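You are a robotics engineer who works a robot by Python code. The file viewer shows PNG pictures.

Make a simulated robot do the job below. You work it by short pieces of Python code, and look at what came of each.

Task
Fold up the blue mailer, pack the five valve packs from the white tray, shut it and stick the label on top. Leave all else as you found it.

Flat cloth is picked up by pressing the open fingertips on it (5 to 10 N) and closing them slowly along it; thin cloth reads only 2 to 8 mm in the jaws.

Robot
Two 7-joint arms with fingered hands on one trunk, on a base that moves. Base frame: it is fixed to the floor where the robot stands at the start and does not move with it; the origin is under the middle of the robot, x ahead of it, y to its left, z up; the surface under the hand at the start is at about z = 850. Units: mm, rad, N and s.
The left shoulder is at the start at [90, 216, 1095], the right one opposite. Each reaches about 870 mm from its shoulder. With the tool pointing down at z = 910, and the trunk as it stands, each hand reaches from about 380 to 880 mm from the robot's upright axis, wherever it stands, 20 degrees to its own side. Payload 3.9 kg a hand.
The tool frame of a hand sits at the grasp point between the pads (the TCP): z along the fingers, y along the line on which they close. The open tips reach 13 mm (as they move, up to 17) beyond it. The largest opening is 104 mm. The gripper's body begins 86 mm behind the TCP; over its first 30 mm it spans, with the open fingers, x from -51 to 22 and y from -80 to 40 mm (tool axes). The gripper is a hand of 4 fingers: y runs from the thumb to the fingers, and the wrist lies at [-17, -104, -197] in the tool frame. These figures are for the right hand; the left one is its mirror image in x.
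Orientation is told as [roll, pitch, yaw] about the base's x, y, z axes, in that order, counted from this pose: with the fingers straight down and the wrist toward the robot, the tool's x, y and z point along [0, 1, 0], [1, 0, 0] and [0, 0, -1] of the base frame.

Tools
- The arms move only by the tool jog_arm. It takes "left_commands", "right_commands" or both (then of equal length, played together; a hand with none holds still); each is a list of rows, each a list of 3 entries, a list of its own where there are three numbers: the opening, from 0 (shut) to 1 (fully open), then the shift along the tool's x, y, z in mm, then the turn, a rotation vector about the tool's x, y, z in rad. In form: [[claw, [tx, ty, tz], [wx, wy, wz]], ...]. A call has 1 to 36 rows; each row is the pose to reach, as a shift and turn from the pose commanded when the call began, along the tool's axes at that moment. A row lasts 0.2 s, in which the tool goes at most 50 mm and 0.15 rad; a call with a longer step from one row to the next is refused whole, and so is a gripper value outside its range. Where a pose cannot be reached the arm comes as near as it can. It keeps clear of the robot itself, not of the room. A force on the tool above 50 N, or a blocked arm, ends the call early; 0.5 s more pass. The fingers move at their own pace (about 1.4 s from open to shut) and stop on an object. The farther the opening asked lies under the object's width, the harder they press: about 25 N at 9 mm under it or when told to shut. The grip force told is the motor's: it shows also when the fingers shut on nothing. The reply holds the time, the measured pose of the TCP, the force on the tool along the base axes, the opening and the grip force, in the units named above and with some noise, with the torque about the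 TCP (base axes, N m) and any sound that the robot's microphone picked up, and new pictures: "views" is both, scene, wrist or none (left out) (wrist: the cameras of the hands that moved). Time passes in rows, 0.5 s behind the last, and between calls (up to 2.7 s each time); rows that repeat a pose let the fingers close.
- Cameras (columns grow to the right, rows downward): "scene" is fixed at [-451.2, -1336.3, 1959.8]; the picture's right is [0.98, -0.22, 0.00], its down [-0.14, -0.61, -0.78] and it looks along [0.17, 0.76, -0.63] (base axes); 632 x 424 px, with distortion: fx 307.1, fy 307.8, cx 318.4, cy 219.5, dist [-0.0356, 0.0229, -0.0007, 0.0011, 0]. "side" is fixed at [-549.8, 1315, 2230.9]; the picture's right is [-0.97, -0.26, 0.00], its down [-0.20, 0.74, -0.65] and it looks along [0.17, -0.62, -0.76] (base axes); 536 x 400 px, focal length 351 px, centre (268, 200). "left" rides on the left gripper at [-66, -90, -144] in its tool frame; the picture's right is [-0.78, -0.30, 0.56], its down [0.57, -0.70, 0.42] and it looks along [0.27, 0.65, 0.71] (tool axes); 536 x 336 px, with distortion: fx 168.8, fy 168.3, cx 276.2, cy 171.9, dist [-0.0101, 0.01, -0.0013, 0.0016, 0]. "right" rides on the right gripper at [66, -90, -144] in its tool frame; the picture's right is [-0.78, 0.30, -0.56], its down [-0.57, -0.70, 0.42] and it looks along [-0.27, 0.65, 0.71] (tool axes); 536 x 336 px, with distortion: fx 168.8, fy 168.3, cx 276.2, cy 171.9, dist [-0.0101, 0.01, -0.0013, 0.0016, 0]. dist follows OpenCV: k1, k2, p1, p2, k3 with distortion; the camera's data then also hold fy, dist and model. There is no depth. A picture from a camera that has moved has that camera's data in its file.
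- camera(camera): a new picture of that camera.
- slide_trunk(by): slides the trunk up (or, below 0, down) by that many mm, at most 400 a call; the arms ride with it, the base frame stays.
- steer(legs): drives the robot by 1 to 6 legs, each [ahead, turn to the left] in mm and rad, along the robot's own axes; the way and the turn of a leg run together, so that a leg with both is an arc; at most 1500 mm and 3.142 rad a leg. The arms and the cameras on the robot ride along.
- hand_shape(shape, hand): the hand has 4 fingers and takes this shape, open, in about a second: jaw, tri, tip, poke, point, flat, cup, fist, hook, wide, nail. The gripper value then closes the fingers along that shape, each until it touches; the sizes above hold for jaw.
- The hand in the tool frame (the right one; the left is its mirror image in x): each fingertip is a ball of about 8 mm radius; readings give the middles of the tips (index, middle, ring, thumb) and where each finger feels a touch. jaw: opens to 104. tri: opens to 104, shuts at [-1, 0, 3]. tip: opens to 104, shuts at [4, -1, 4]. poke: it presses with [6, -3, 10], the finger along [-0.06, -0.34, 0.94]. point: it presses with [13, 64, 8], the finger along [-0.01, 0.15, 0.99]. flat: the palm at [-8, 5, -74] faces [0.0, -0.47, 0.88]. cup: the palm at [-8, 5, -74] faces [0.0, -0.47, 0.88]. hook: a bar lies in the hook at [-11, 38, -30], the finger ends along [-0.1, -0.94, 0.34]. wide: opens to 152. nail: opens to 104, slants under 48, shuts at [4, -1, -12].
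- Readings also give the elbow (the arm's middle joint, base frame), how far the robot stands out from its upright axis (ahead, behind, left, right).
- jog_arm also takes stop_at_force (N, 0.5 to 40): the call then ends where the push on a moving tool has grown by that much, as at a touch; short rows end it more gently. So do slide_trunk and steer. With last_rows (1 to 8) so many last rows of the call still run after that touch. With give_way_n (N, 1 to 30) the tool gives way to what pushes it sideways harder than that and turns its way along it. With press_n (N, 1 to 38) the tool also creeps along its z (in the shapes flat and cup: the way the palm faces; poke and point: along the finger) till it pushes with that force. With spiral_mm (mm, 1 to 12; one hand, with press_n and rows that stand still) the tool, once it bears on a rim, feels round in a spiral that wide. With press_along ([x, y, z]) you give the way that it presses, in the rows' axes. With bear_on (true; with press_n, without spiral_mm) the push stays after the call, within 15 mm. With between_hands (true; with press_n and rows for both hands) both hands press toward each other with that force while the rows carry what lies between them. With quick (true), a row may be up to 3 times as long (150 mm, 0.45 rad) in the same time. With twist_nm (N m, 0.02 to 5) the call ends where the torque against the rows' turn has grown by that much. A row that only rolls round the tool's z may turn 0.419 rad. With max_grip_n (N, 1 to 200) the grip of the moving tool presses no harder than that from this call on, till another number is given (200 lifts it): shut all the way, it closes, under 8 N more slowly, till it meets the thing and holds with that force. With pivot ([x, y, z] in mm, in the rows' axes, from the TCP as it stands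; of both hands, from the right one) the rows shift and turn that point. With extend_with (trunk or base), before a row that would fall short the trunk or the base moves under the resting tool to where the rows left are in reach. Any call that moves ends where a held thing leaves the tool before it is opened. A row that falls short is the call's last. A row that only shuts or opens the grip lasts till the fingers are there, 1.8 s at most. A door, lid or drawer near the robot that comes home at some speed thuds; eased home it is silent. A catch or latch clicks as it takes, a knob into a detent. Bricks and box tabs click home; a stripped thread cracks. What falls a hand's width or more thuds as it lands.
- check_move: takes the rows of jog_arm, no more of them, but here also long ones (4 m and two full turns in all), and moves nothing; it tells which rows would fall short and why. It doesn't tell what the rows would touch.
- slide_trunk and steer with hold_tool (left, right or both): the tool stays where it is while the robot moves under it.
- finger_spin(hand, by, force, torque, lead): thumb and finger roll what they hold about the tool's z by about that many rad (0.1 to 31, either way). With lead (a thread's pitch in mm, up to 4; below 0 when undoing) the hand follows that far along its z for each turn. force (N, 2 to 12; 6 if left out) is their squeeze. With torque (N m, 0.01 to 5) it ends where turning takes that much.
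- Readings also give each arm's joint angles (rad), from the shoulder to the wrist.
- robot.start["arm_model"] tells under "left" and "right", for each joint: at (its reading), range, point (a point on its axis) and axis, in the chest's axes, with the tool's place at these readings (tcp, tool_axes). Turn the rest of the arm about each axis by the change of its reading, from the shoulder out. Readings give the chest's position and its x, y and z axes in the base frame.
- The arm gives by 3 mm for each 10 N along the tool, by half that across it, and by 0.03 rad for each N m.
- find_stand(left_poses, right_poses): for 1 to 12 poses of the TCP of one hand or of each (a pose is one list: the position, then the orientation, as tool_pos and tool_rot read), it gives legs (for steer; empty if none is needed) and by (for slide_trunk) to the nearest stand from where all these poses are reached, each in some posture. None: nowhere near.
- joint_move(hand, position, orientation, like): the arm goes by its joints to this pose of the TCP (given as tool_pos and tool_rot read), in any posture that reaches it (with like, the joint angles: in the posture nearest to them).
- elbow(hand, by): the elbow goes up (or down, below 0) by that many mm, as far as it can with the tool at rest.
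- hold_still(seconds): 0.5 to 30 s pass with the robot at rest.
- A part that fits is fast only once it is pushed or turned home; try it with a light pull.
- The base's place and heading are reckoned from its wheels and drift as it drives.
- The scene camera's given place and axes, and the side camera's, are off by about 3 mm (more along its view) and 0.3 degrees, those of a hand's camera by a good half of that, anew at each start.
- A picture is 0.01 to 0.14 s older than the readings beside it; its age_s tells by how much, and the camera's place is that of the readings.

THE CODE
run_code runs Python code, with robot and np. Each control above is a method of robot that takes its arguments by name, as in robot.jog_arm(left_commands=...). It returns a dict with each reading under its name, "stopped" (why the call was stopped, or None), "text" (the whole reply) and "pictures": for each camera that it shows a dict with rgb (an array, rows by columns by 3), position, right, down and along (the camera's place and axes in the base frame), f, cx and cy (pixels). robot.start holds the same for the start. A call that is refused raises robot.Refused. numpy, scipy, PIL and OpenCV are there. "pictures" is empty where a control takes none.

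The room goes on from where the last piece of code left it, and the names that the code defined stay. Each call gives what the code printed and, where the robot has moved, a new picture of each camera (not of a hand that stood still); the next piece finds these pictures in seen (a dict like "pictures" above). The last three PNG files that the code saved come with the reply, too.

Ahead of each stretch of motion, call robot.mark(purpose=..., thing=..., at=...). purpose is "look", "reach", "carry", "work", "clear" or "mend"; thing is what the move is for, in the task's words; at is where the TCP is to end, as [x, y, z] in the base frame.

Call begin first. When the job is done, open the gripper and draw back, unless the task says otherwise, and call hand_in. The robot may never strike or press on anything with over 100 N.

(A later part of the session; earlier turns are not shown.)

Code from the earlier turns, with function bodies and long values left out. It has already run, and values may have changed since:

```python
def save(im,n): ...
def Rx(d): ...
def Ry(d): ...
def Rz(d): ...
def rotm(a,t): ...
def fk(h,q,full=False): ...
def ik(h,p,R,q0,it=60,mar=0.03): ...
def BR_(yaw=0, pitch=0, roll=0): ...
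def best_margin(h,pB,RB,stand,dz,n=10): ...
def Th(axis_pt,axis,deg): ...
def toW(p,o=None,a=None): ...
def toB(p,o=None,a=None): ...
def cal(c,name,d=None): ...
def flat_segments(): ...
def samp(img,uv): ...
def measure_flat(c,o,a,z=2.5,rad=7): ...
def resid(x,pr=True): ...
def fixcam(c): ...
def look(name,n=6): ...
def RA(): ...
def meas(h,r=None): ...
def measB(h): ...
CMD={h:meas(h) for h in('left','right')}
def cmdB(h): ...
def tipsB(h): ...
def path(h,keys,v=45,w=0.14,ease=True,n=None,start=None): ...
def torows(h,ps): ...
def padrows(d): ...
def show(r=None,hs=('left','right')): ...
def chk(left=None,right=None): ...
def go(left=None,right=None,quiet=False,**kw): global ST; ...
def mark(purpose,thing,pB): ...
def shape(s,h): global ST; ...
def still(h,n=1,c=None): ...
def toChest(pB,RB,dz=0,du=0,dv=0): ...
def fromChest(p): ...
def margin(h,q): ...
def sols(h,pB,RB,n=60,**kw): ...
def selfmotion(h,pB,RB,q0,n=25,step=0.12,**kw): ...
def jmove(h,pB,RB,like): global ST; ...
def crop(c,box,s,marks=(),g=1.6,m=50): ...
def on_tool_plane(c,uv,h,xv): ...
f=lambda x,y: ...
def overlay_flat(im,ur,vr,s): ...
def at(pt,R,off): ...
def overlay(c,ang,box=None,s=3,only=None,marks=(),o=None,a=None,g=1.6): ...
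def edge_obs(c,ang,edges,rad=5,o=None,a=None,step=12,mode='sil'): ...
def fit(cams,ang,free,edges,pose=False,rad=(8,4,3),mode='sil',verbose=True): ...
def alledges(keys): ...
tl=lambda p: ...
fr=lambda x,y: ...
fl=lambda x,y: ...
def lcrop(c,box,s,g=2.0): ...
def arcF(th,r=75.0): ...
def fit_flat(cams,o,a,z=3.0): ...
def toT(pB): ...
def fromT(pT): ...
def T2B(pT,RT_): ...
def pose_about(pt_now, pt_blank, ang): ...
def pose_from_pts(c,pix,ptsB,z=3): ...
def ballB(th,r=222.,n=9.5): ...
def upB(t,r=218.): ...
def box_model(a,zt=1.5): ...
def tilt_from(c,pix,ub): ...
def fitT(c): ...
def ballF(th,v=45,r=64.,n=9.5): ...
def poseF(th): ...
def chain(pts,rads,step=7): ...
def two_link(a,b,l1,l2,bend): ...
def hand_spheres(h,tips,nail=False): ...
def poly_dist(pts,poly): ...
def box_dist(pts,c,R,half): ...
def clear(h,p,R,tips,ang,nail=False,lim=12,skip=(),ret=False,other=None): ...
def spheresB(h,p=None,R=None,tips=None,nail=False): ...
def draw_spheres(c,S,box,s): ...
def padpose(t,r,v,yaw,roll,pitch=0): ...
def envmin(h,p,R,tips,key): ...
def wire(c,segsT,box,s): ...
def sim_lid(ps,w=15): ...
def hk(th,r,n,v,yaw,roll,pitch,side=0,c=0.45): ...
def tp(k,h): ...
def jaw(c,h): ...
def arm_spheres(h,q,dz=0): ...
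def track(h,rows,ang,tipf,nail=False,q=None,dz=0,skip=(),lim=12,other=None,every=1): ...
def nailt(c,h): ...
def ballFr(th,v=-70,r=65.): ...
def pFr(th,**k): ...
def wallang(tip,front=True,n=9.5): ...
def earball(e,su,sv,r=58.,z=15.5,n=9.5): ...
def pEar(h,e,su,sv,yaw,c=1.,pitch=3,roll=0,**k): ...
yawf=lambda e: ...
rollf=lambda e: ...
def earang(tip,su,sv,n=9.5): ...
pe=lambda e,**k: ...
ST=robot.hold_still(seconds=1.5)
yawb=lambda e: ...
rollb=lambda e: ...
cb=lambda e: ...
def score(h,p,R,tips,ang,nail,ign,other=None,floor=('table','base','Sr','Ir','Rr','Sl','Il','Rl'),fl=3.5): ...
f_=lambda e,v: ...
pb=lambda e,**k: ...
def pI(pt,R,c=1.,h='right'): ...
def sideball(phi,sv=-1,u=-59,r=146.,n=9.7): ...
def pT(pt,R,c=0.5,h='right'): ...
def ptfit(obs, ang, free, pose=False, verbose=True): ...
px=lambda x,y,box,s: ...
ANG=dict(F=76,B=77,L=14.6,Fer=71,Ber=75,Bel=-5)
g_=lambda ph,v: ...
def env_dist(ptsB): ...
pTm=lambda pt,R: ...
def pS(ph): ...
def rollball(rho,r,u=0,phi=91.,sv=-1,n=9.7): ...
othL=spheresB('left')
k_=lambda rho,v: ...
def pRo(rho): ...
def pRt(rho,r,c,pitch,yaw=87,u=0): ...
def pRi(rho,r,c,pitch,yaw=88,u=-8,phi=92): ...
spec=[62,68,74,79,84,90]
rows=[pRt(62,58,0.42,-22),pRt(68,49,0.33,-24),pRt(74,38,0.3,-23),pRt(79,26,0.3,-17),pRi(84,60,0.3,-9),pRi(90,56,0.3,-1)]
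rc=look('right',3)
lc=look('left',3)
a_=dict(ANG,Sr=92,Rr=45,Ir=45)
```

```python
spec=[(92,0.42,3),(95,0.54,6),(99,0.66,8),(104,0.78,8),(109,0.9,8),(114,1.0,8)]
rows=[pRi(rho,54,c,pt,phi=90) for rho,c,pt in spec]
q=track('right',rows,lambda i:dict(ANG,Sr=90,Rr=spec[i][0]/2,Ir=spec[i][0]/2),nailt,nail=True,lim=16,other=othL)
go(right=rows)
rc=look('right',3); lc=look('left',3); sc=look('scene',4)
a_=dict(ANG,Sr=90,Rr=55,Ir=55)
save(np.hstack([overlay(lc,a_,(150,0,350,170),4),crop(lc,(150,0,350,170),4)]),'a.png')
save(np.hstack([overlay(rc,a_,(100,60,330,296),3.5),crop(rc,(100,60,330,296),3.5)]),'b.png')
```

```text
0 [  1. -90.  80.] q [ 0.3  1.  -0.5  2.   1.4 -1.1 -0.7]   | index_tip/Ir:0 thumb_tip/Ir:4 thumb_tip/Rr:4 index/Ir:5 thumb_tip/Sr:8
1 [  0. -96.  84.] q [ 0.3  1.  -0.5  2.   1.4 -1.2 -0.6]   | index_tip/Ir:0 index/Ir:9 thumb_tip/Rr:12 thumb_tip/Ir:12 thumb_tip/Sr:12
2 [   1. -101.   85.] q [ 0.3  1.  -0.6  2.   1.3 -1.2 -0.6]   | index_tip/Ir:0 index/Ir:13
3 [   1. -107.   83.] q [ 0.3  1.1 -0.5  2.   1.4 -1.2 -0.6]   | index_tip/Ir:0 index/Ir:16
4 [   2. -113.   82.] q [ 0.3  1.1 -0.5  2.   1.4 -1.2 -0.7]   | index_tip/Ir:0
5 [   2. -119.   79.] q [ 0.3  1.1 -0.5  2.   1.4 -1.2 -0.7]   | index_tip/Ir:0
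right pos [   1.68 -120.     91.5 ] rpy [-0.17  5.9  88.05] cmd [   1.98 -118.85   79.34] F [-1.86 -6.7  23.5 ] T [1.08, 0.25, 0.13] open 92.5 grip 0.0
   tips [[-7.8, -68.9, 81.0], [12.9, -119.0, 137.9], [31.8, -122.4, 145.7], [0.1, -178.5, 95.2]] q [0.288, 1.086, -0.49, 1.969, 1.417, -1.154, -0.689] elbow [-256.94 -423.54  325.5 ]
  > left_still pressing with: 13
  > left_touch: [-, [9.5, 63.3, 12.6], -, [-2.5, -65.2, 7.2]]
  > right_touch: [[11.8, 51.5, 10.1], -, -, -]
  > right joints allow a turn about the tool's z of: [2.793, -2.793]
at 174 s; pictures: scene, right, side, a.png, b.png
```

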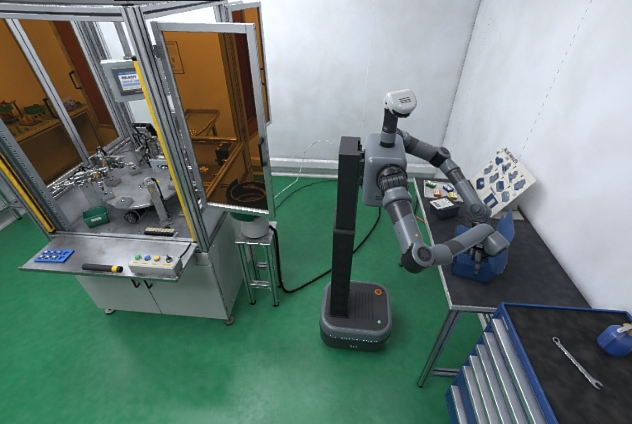

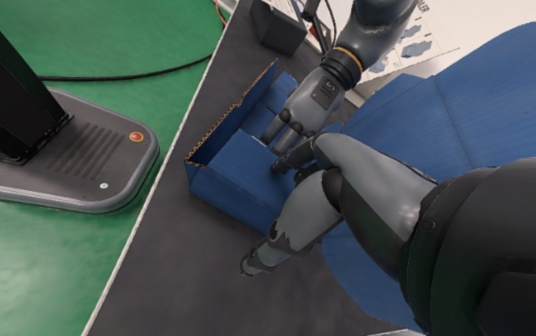

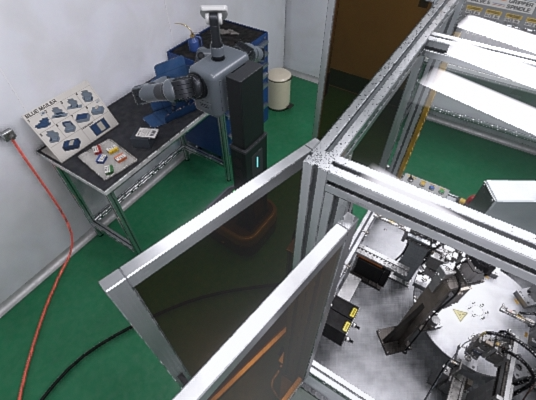

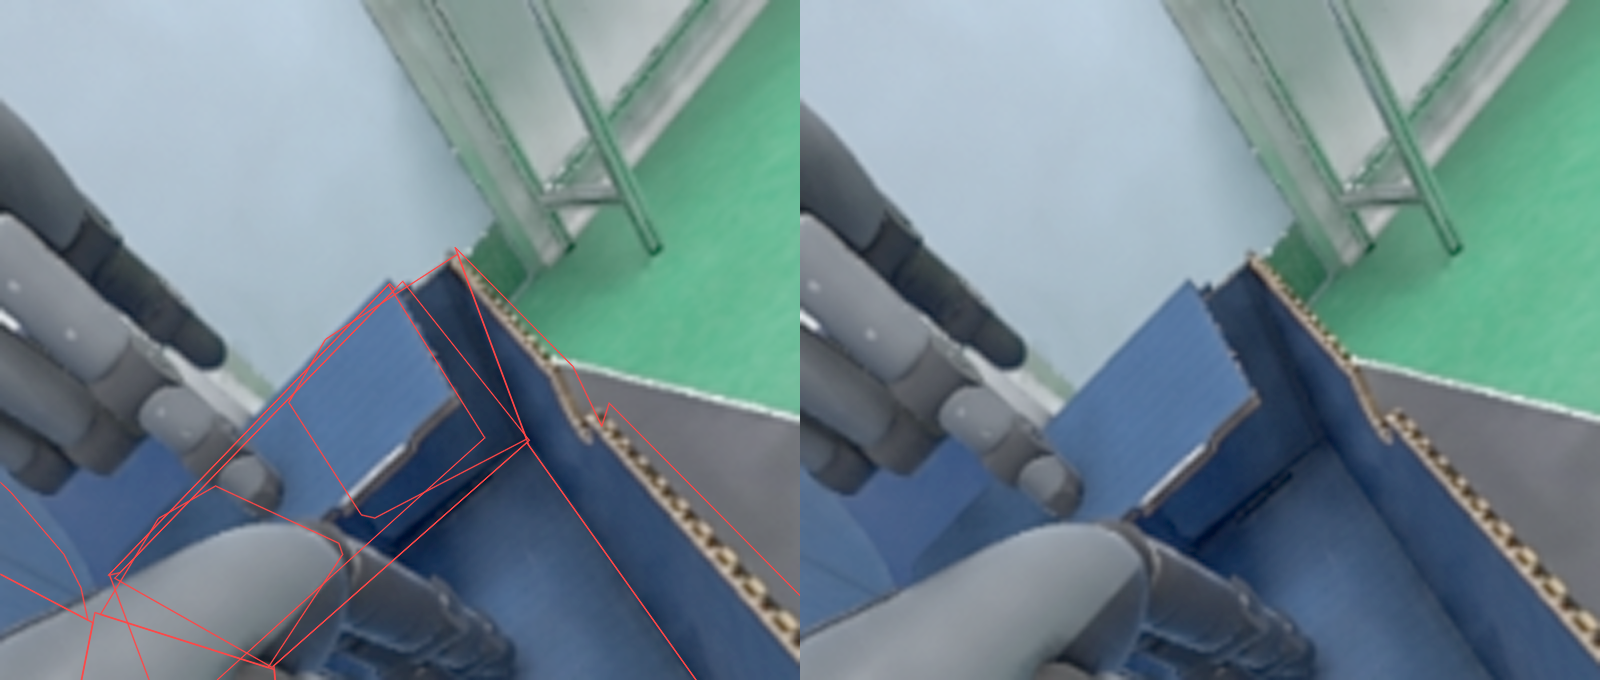

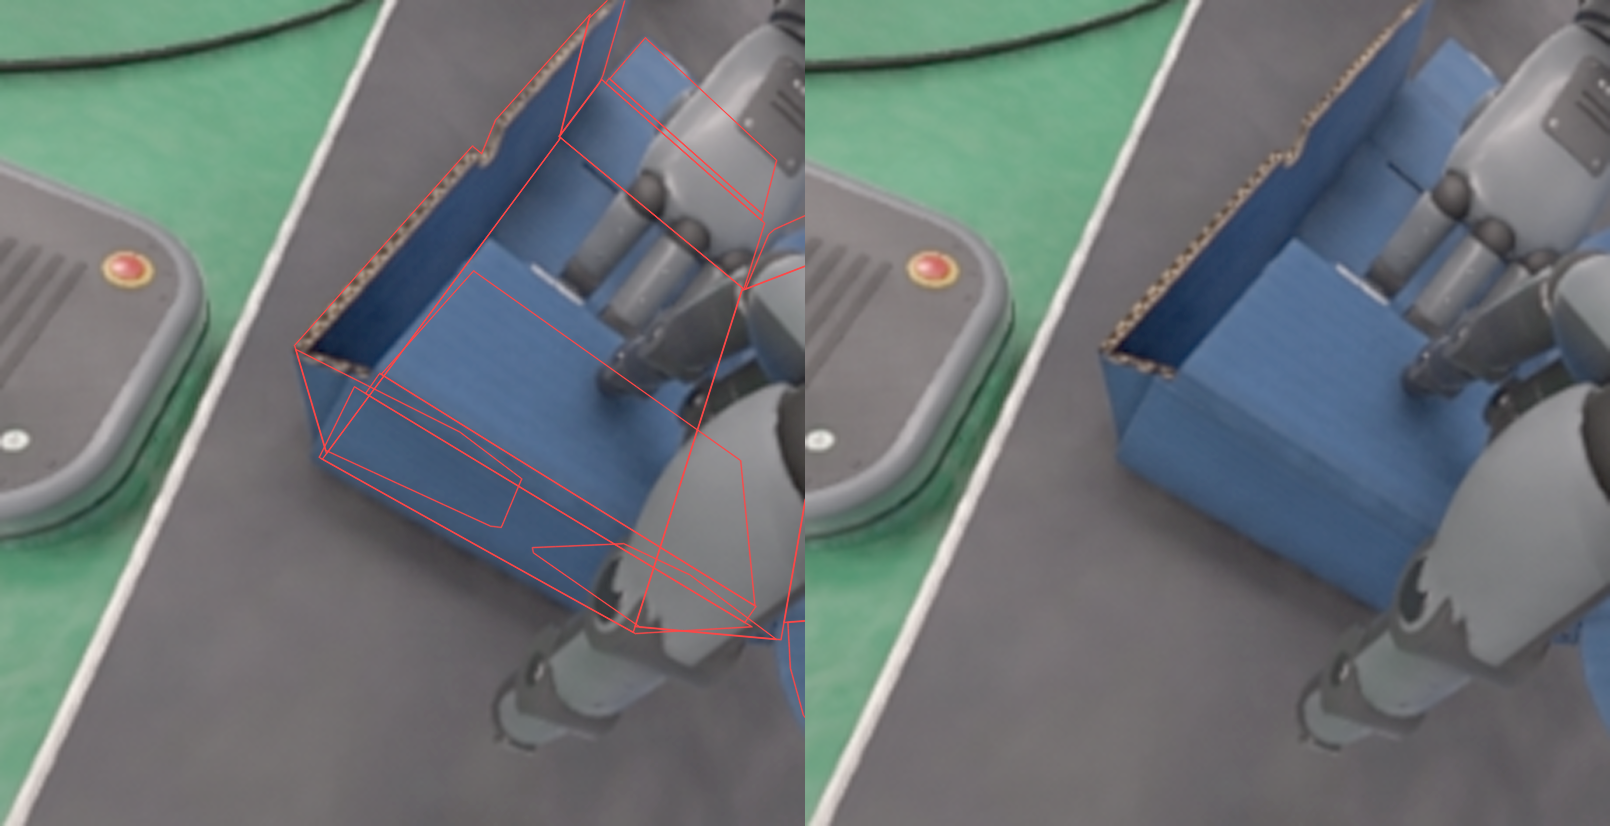

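```python
mark('mend','blue mailer',(2,-118,106))
p,R=cmdB('right')
go(right=[(p+[0,0.5,10],R,1),(p+[0,1,20],R,1),(p+[0,2,27],R,1)])
rc=look('right',3); lc=look('left',3); sc=look('scene',6); sd=look('side',6)
a_=dict(ANG,F=77,Sr=90,Rr=41,Ir=41)
save(np.hstack([overlay(lc,a_,(150,0,350,170),4),crop(lc,(150,0,350,170),4)]),'a.png')
save(np.hstack([overlay(rc,a_,(100,60,330,296),3.5),crop(rc,(100,60,330,296),3.5)]),'b.png')
tip=tipsB('right')[0]; ix=np.array(ST['right_fingertips'][0])
sw=[(at(tip+[du,0,0],BR_(y,pt),ix),BR_(y,pt),1) for y,pt,du in ((80,6,-2),(72,5,-5),(64,3,-8),(56,1,-10),(48,-2,-11),(40,-5,-11),(32,-8,-10),(24,-11,-8),(16,-14,-3),(12,-15,10),(12,-15,27))]
q=track('right',sw,a_,nailt,nail=True,lim=16,other=spheresB('left'))
for p,R,c in sw[-5:]: print((p+nailt(1,'right')[[0,3]]@R.T).round(0).tolist())
```

```text
right pos [   0.11 -117.69  107.4 ] rpy [-0.17  7.85 88.05] cmd [   1.98 -116.85  106.34] F [0.17 0.11 1.2 ] T [0.05, 0.03, 0.01] open 96.3 grip 0.0
   tips [[-10.9, -56.0, 97.2], [11.4, -115.1, 153.8], [30.3, -118.2, 161.6], [-1.5, -176.8, 114.7]] q [0.307, 1.107, -0.483, 2.009, 1.408, -1.196, -0.634] elbow [-252.74 -424.92  329.9 ]
  > left_still pressing with: 13
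  > left_touch: [-, [9.7, 62.7, 12.1], -, [-4.3, -65.8, 8.9]]
  > right_touch: [[13.3, 63.3, 8.1], -, -, -]
  > right joints allow a turn about the tool's z of: [2.793, -2.793]
0 [ -11. -119.  105.] q [ 0.2  1.1 -0.4  2.1  1.3 -1.1 -0.5]   | index_tip/Ir:-4 index/Ir:13
1 [ -23. -119.  104.] q [ 0.1  1.2 -0.4  2.2  1.2 -1.  -0.3]   | index_tip/Ir:-4 index/Ir:13
2 [ -34. -117.  102.] q [ 0.   1.2 -0.4  2.2  1.1 -1.  -0.1]   | index_tip/Ir:-4 index/Ir:13
3 [ -45. -115.  100.] q [-0.1  1.1 -0.4  2.3  0.9 -0.9  0.1]   | index_tip/Ir:-4 index/Ir:13
4 [ -54. -111.   97.] q [-0.2  1.1 -0.4  2.3  0.7 -0.9  0.3]   | index_tip/Ir:-4 index/Ir:13
5 [ -61. -106.   93.] q [-0.3  1.  -0.4  2.4  0.4 -0.9  0.4]   | index_tip/Ir:-5 index/Ir:13
6 [ -66. -100.   90.] q [-0.3  0.8 -0.4  2.4  0.2 -0.9  0.5]   | index_tip/Ir:-5 index/Ir:12
7 [-70. -93.  87.] q [-0.4  0.7 -0.5  2.4 -0.1 -0.9  0.6]   | index_tip/Ir:-5 index/Ir:12
8 [-69. -85.  84.] q [-0.4  0.5 -0.5  2.3 -0.3 -0.9  0.7]   | index_tip/Ir:-5 index/Ir:12
9 [-57. -81.  83.] q [-0.4  0.5 -0.5  2.3 -0.4 -1.   0.8]   | index_tip/Ir:-5 thumb_tip/F:12 index/Ir:12
10 [-40. -81.  83.] q [-0.3  0.5 -0.5  2.2 -0.4 -1.   0.8]   | index_tip/Ir:-5 thumb_tip/F:-5 thumb/F:3 index/Ir:12 thumb_tip/Fer:14
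[[-23.0, -59.0, 95.0], [-117.0, -131.0, 81.0]]
[[-21.0, -58.0, 95.0], [-123.0, -117.0, 75.0]]
[[-17.0, -58.0, 95.0], [-124.0, -101.0, 68.0]]
[[-4.0, -58.0, 95.0], [-114.0, -93.0, 66.0]]
[[13.0, -58.0, 95.0], [-97.0, -93.0, 66.0]]
at 175 s; pictures: scene, right, side, a.png, b.png
```

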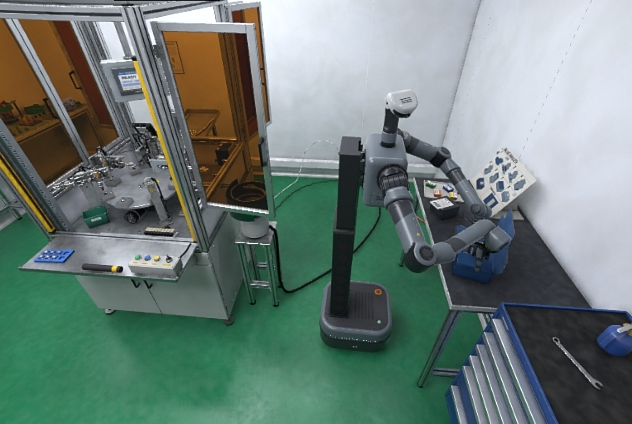

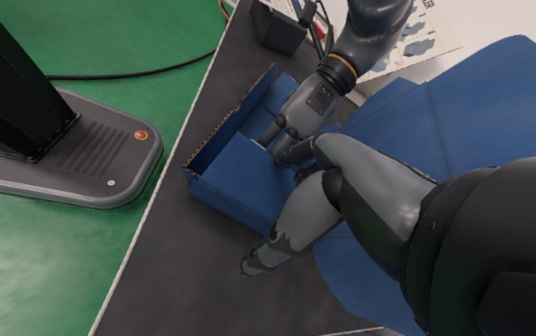

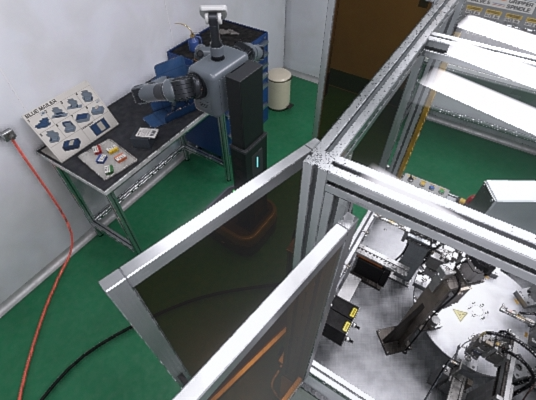

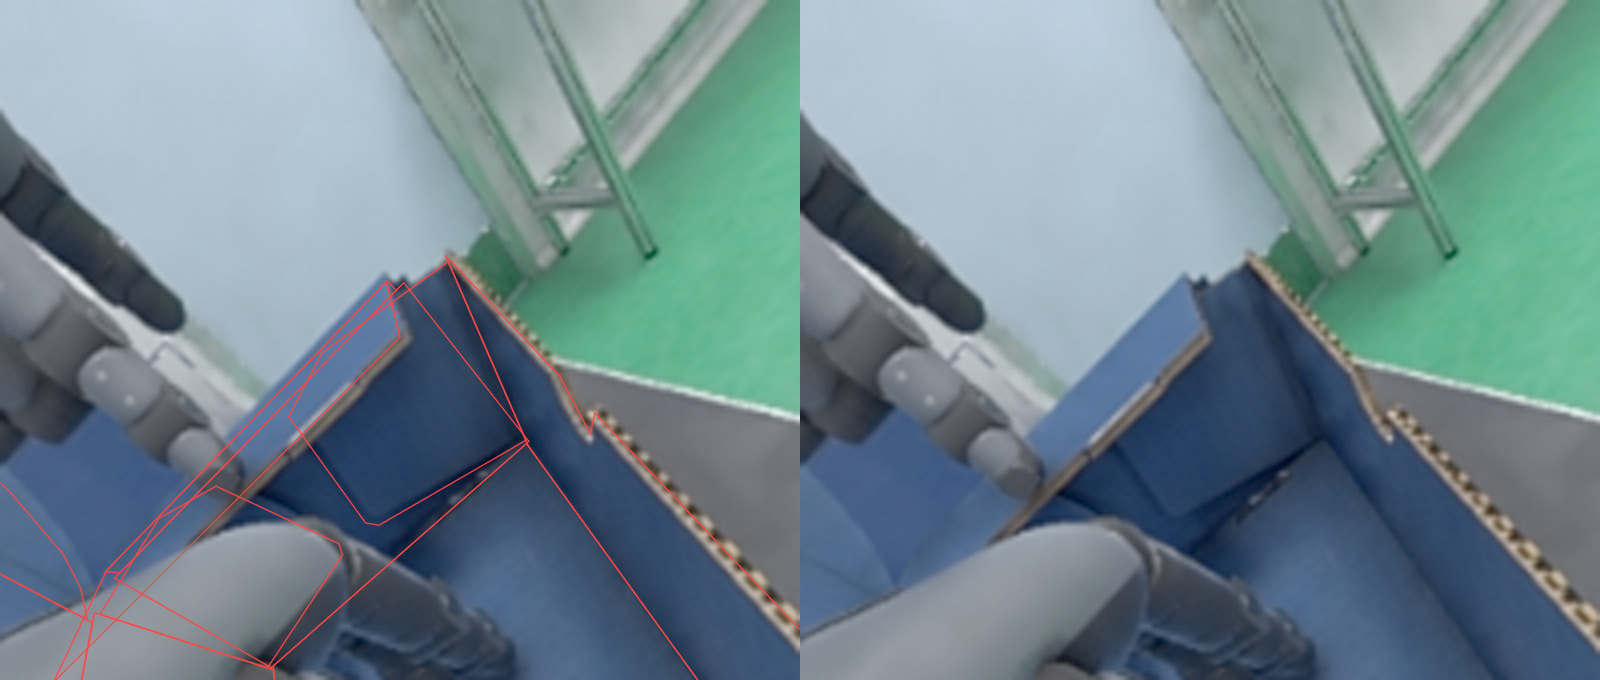

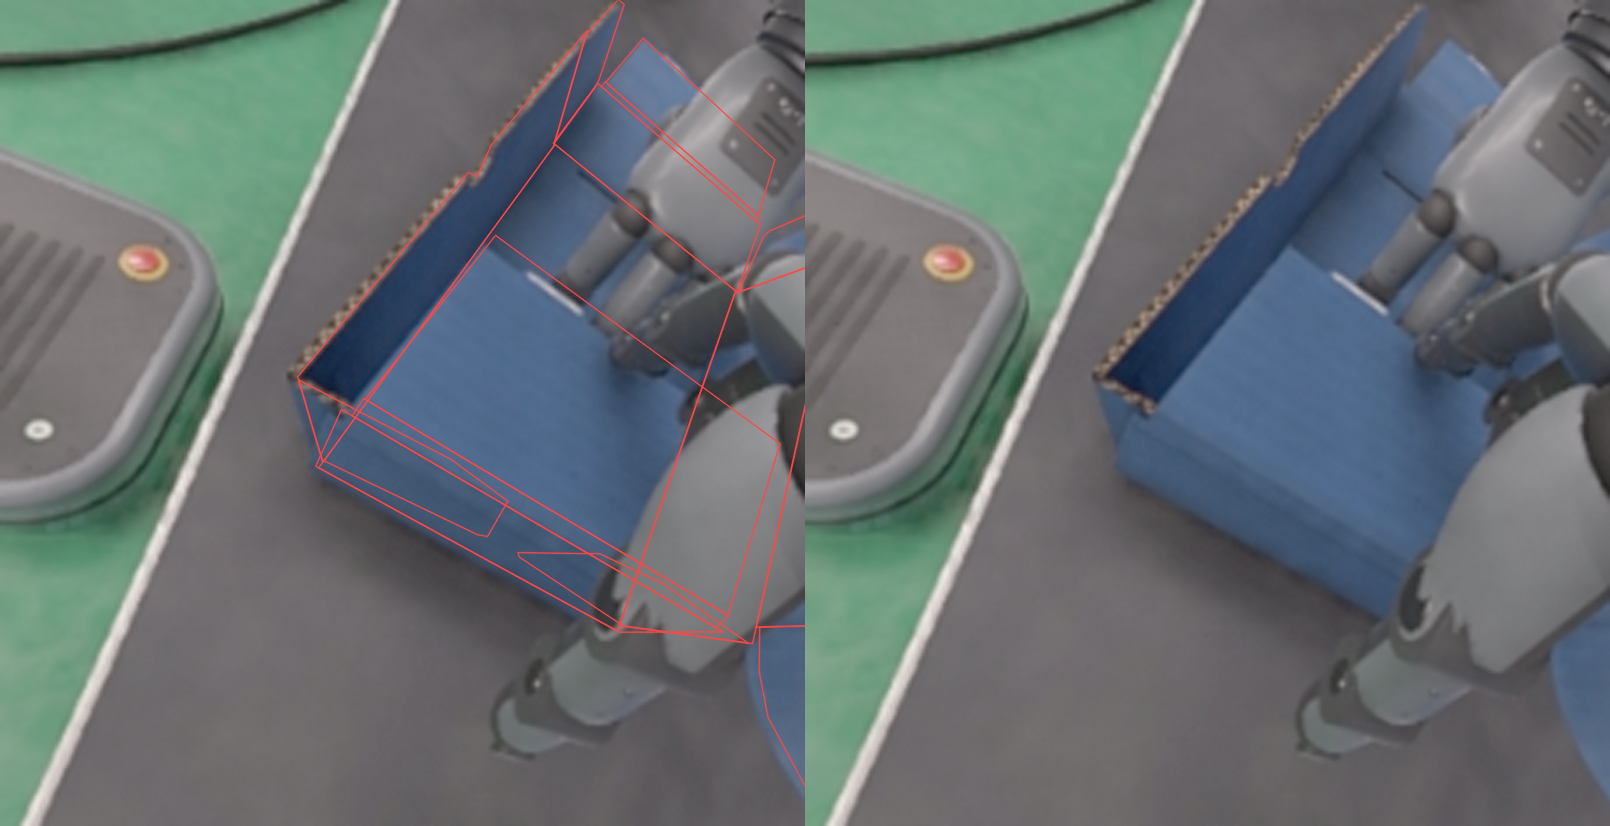

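```python
CMD['right']=meas('right')
ix=np.array([11.5,56,3.]); tb=np.array([0,-60,1.])
def pX(y,pt,u,v,z): R=BR_(y,pt); return (at((u,v,z),R,ix),R,1)
sw=[pX(*a) for a in ((84,7,-11,-63,96),(77,5,-13,-69,95.5),(69,3,-16,-72,95),(61,1,-19,-73,95),(53,-1,-21,-73,95),(45,-4,-22,-73,95),(37,-7,-21,-73,95),(29,-10,-19,-72,95),(21,-13,-15,-72,95),(14,-15.5,-8,-71,95),(9,-16.5,4,-71,95),(8,-16.5,14,-71,95),(8,-16.5,19.5,-71,95))]
for p,R,c in sw[-7:]: print((p+np.array([ix,tb])@R.T).round(0).tolist(),clear('right',p,R,nailt(1,'right'),a_,nail=True,lim=14,other=spheresB('left')))
mark('mend','blue mailer',sw[-1][0])
go(right=sw)
rc=look('right',3); lc=look('left',3); sc=look('scene',6); sd=look('side',6)
a_=dict(ANG,F=88,Sr=86,Rr=46,Ir=46)
save(np.hstack([overlay(lc,a_,(150,0,350,170),4),crop(lc,(150,0,350,170),4)]),'a.png')
save(np.hstack([overlay(rc,a_,(150,60,380,296),3.5),crop(rc,(150,60,380,296),3.5)]),'b.png')
```

```text
[[-21.0, -73.0, 95.0], [-106.0, -152.0, 83.0]] index_tip/Ir:-3
[[-19.0, -72.0, 95.0], [-114.0, -138.0, 77.0]] index_tip/Ir:-3
[[-15.0, -72.0, 95.0], [-117.0, -123.0, 71.0]] index_tip/Ir:-3
[[-8.0, -71.0, 95.0], [-114.0, -109.0, 66.0]] index_tip/Ir:-3 thumb_tip/F:12 thumb_tip/Fer:13
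[[4.0, -71.0, 95.0], [-105.0, -100.0, 64.0]] index_tip/Ir:-3 thumb_tip/F:3 thumb/F:8 thumb_tip/Fer:12
[[14.0, -71.0, 95.0], [-95.0, -98.0, 64.0]] thumb_tip/F:-6 index_tip/Ir:-3 thumb/F:0 thumb_tip/Fer:9 thumb/Fer:11
[[20.0, -71.0, 95.0], [-90.0, -98.0, 64.0]] thumb_tip/F:-9 index_tip/Ir:-3 thumb/F:-2 thumb_tip/Fer:9 thumb/Fer:10 thumb/Ir:11 thumb_tip/Ir:11
right pos [-32.7  -89.07  83.3 ] rpy [ -0.06 -16.62   8.07] cmd [-32.91 -89.98  81.97] F [-1.29 -1.12  0.8 ] T [0.02, -0.05, 0.03] open 94.1 grip 0.0
   tips [[20.6, -69.6, 96.6], [-47.5, -102.5, 126.7], [-50.2, -122.1, 132.8], [-90.3, -97.1, 65.1]] q [-0.375, 0.346, -0.468, 2.194, -0.44, -0.949, 0.745] elbow [-474.76 -309.16  191.4 ]
  > left_still pressing with: 13
  > left_touch: [-, [10.2, 62.6, 12.0], -, [-3.6, -64.1, 9.3]]
  > right_touch: [[12.7, 54.3, 10.3], -, -, [-0.7, -52.4, -0.4]]
  > right joints allow a turn about the tool's z of: [0.698, -5.411]
at 178 s; pictures: scene, right, side, a.png, b.png
```

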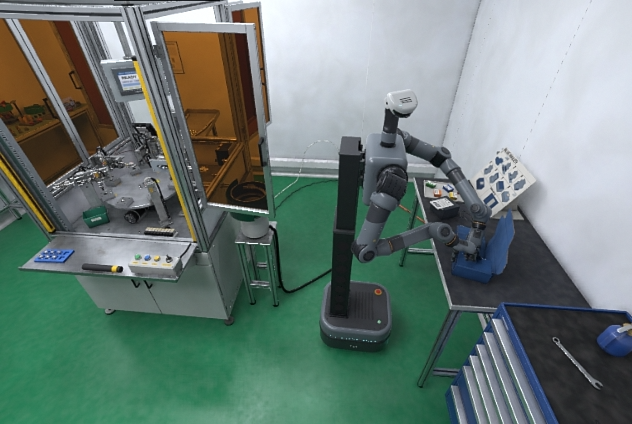

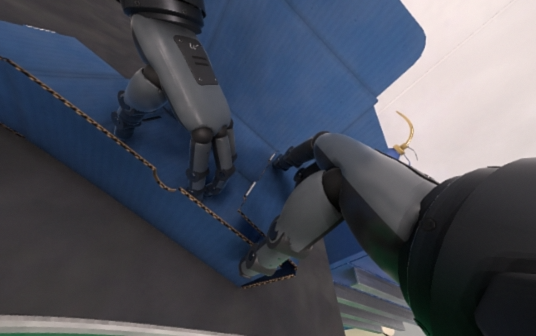

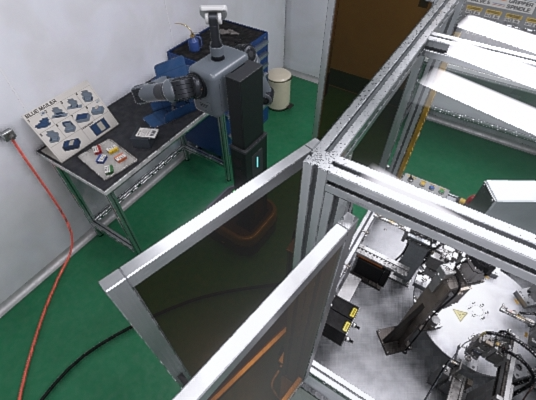

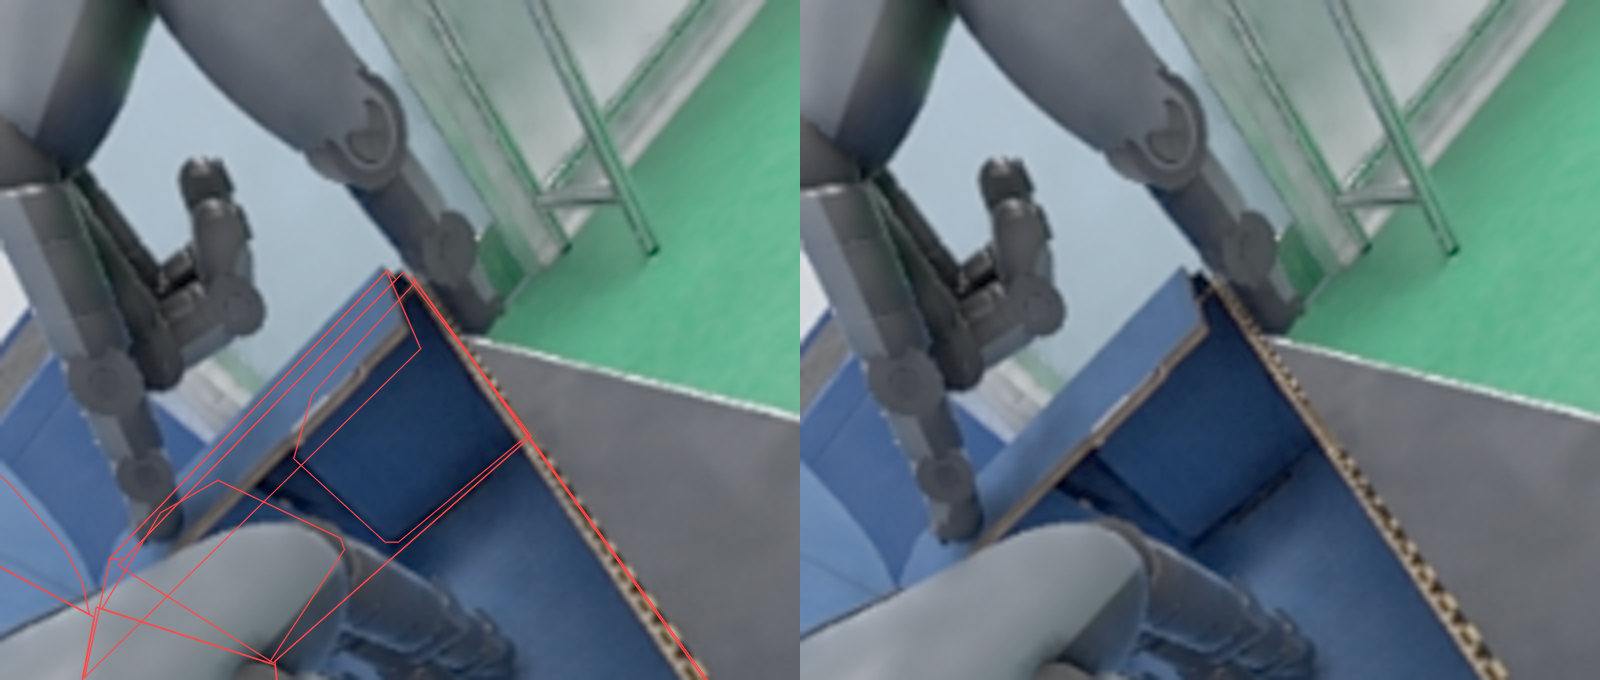

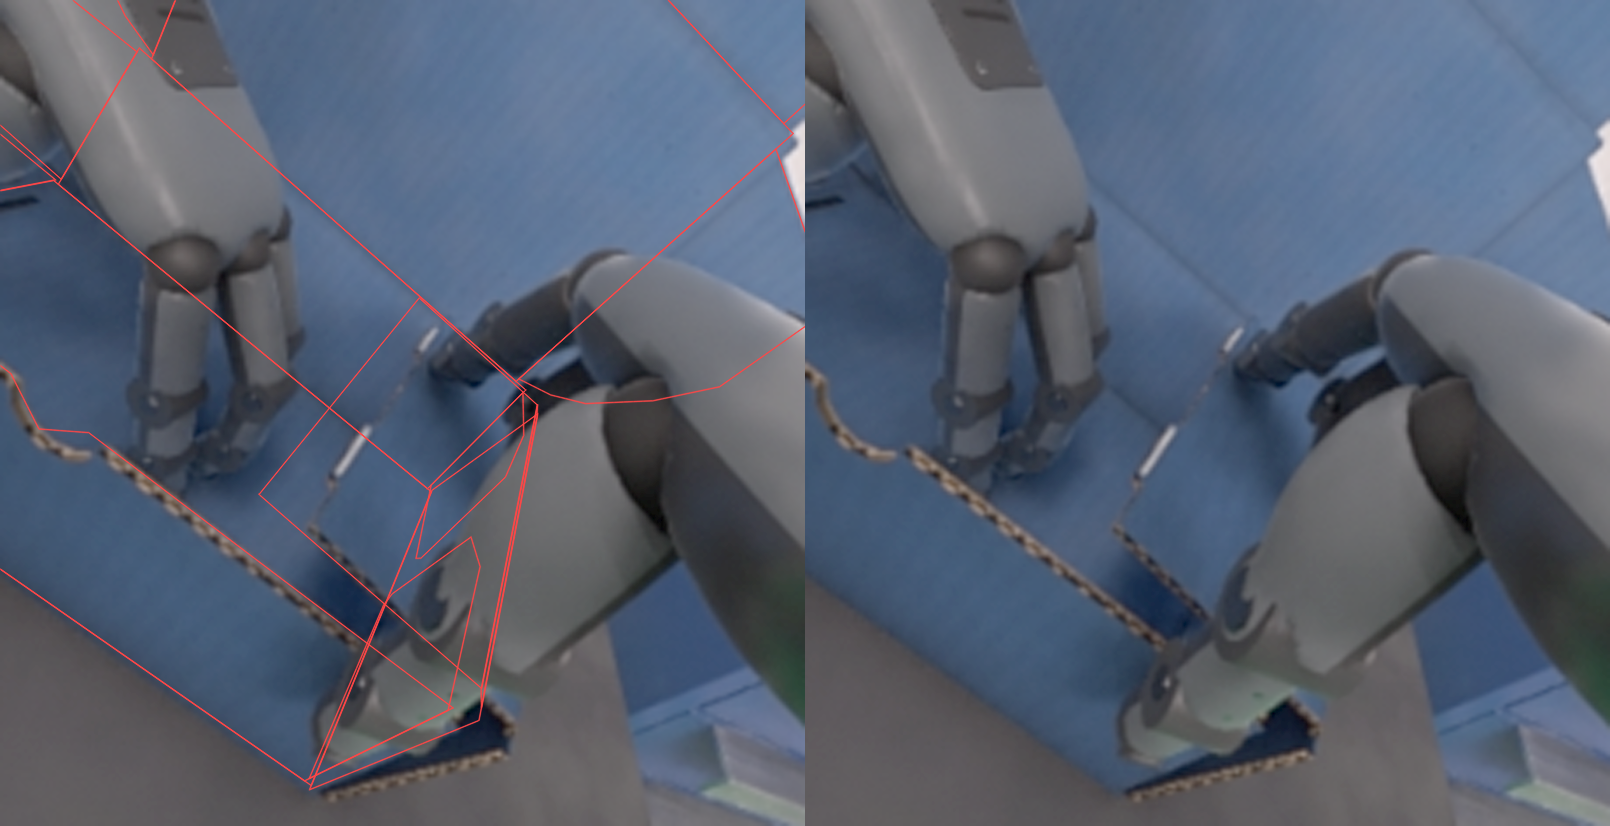

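```python
obs=[(rc,'Ir',1,px(311,527,(150,60),3.5)),(lc,'Ir',1,px(407,326,(150,0),4)),(rc,'Sr',1,px(507,755,(150,60),3.5)),(lc,'Ir',0,px(388,270,(150,0),4)),(rc,'Sr',0,px(322,797,(150,60),3.5))]
a4,_,_=ptfit(obs,dict(ANG,F=88,Sr=77,Rr=45,Ir=45),['Sr','Rr','Ir'])
P,_=box_model(a4); print(P['Ir'].round(0),P['Sr'].round(0))
save(np.hstack([overlay(lc,a4,(150,0,350,170),4),overlay(rc,a4,(150,60,380,296),3.5)[:680]]),'a.png')
```

```text
{'Sr': 74.9, 'Rr': 69.4, 'Ir': 29.7} [] res [-0.7 -0.1 -0.4 -0.1  2.1 -0.1 -0.3 -0.2 -3.7 -2.2]
[[ -74. -134.   79.]
 [ -71.  -61.   87.]
 [  71.  -61.   87.]
 [  74. -134.   79.]] [[ -78. -120.    2.]
 [ -78. -140.   75.]
 [  78. -140.   75.]
 [  78. -120.    2.]]
at 178 s; pictures: a.png
```

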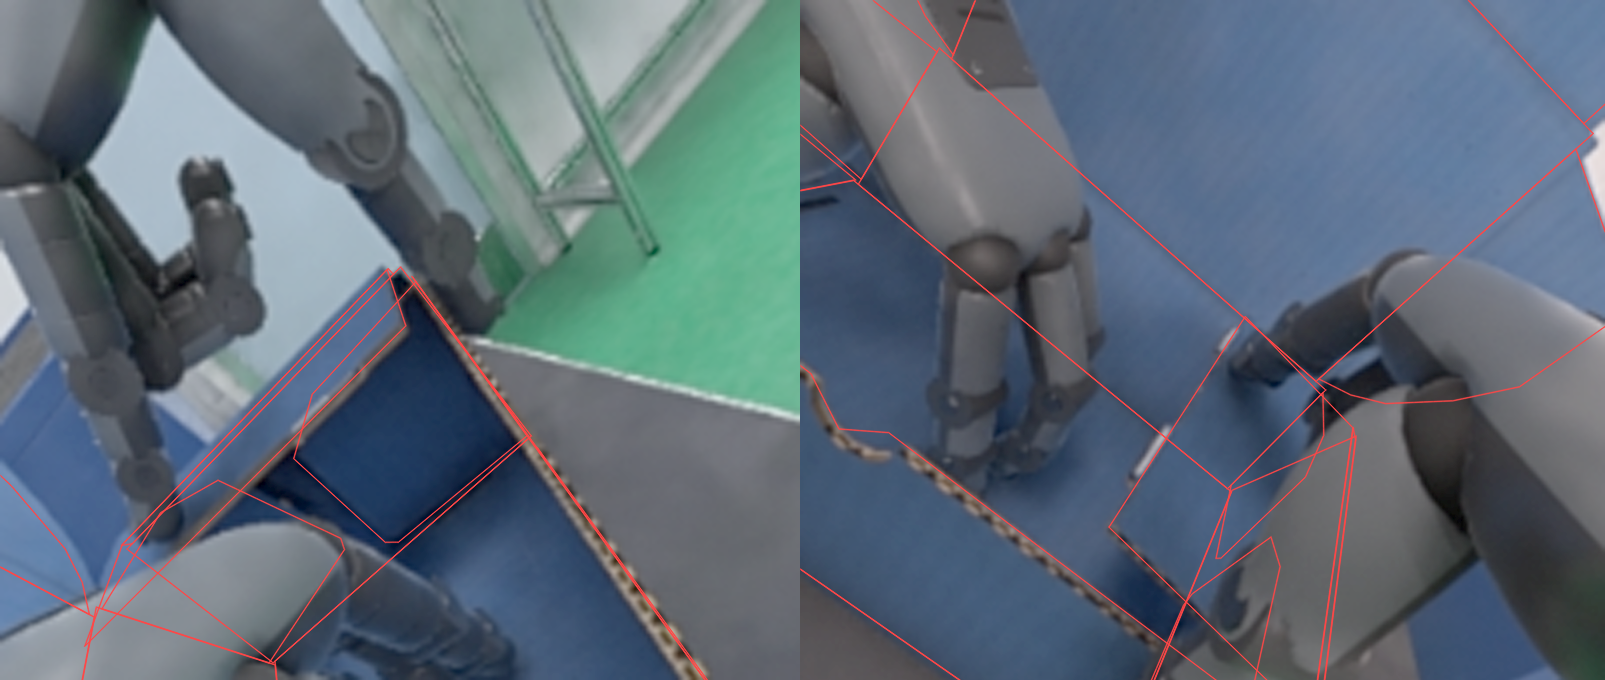

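```python
ANG.update(F=85,Sr=75,Rr=62,Ir=38,Fer=80,Ber=82)
tip=tipsB('right')[0]; ix=np.array(ST['right_fingertips'][0]); print(tip,ix)
off=cmdB('right')[0]-measB('right')[0]
def pX(y,pt,ro,d): R=BR_(y,pt,ro); return (at(tip+d+off,R,ix),R,1)
sw=[pX(y,pt,ro,np.array(d,float)) for y,pt,ro,d in ((8,-12,0,(-1.5,0,0)),(9,-5,0,(-3,0,0)),(12,1,0,(-3,0,0)),(19,3,-1,(-3,0,0)),(27,3,-2,(-3,0,0)),(35,3,-4,(-3,0,0)),(43,3,-6,(-3,0,0)),(51,3,-8,(-3,0,0)),(59,3,-9,(-3,0,0)),(66,3,-10,(-3,0,0)),(70,3,-10,(-3,0,0)))]
q=track('right',sw,ANG,nailt,nail=True,lim=14,other=spheresB('left'))
print(clear('right',*sw[-1][:2],jaw(1,'right'),ANG,lim=20,other=spheresB('left')))
```

```text
[ 20.6  -69.6   96.62] [11.8 57.   3.1]
0 [-35. -90.  86.] q [-0.3  0.4 -0.5  2.2 -0.3 -1.1  0.7]   | thumb_tip/F:0 index_tip/Ir:1 thumb/F:11 thumb_tip/Fer:12 thumb_tip/Ir:12
1 [-37. -91.  93.] q [-0.2  0.4 -0.4  2.3 -0.2 -1.3  0.6]   | index_tip/Ir:1 thumb_tip/F:6 thumb_tip/Ir:14
2 [-36. -94.  99.] q [-0.2  0.4 -0.4  2.3 -0.  -1.4  0.5]   | index_tip/Ir:0
3 [ -32. -100.  102.] q [-0.1  0.4 -0.3  2.3  0.1 -1.4  0.4]   | index_tip/Ir:0
4 [ -28. -107.  102.] q [-0.1  0.5 -0.3  2.3  0.3 -1.4  0.3]   | index_tip/Ir:0
5 [ -22. -113.  102.] q [-0.1  0.6 -0.3  2.3  0.4 -1.3  0.2]   | index_tip/Ir:0
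6 [ -16. -118.  103.] q [-0.1  0.6 -0.3  2.2  0.5 -1.3  0. ]   | index_tip/Ir:0
7 [ -10. -122.  103.] q [-0.1  0.7 -0.3  2.2  0.6 -1.3 -0.1]   | index_tip/Ir:0
8 [  -2. -125.  103.] q [-0.1  0.7 -0.2  2.2  0.7 -1.2 -0.3]   | index_tip/Ir:0
9 [   4. -127.  103.] q [-0.   0.8 -0.2  2.2  0.8 -1.2 -0.4]   | index_tip/Ir:0
10 [   8. -128.  103.] q [-0.   0.8 -0.2  2.1  0.9 -1.2 -0.5]   | index_tip/Ir:0
index_tip/Ir:0 middle_tip/Ir:4 ring_tip/Ir:12 index/Ir:17 middle/Ir:20
at 178 s; pictures: none, as the robot has not moved
```

```python
mark('mend','blue mailer',sw[-1][0])
go(right=sw)
if ST['right_touch'][0] is not None if 'right_touch' in ST else False:
    shape('jaw','right'); show(hs=('right',))
rc=look('right',3); lc=look('left',3); sc=look('scene',4)
save(np.hstack([overlay(lc,ANG,(150,0,350,170),4),crop(lc,(150,0,350,170),4)]),'a.png')
save(np.hstack([overlay(rc,ANG,(130,60,360,296),3.5),crop(rc,(130,60,360,296),3.5)]),'b.png')
```

```text
right pos [   9.06 -127.33  104.8 ] rpy [-10.14   3.04  70.18] cmd [   8.43 -127.54  103.37] F [-0.25  0.55  0.8 ] T [0.04, 0.0, 0.0] open 96.7 grip 0.1
   tips [[18.7, -67.3, 97.7], [11.6, -129.2, 152.5], [26.9, -137.8, 163.3], [-11.9, -184.9, 106.9]] q [-0.01, 0.778, -0.213, 2.145, 0.892, -1.223, -0.487] elbow [-332.91 -392.4   244.9 ]
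  > left_still pressing with: 13
  > left_touch: [-, [10.4, 62.8, 11.4], -, [-3.8, -64.8, 7.6]]
  > right_touch: [[14.7, 61.3, 9.6], -, -, -]
  > right joints allow a turn about the tool's z of: [2.269, -3.316]
right pos [   8.89 -127.08  105.1 ] rpy [-10.14   2.86  69.95] cmd [   8.43 -127.54  103.37] F [1.03 0.09 0.7 ] T [0.01, -0.0, 0.02] open 93.6 grip 0.0
   tips [[18.1, -67.6, 97.7], [37.9, -81.1, 99.1], [58.8, -90.7, 105.7], [-12.3, -184.6, 107.0]] q [-0.01, 0.777, -0.211, 2.145, 0.89, -1.222, -0.483] elbow [-332.91 -392.4   244.9 ]
  > left_still pressing with: 13
  > left_touch: [-, [9.3, 62.6, 11.8], -, [-3.9, -64.6, 9.2]]
  > right_touch: [[14.1, 59.7, 8.5], -, -, -]
at 182 s; pictures: scene, right, side, a.png, b.png
```

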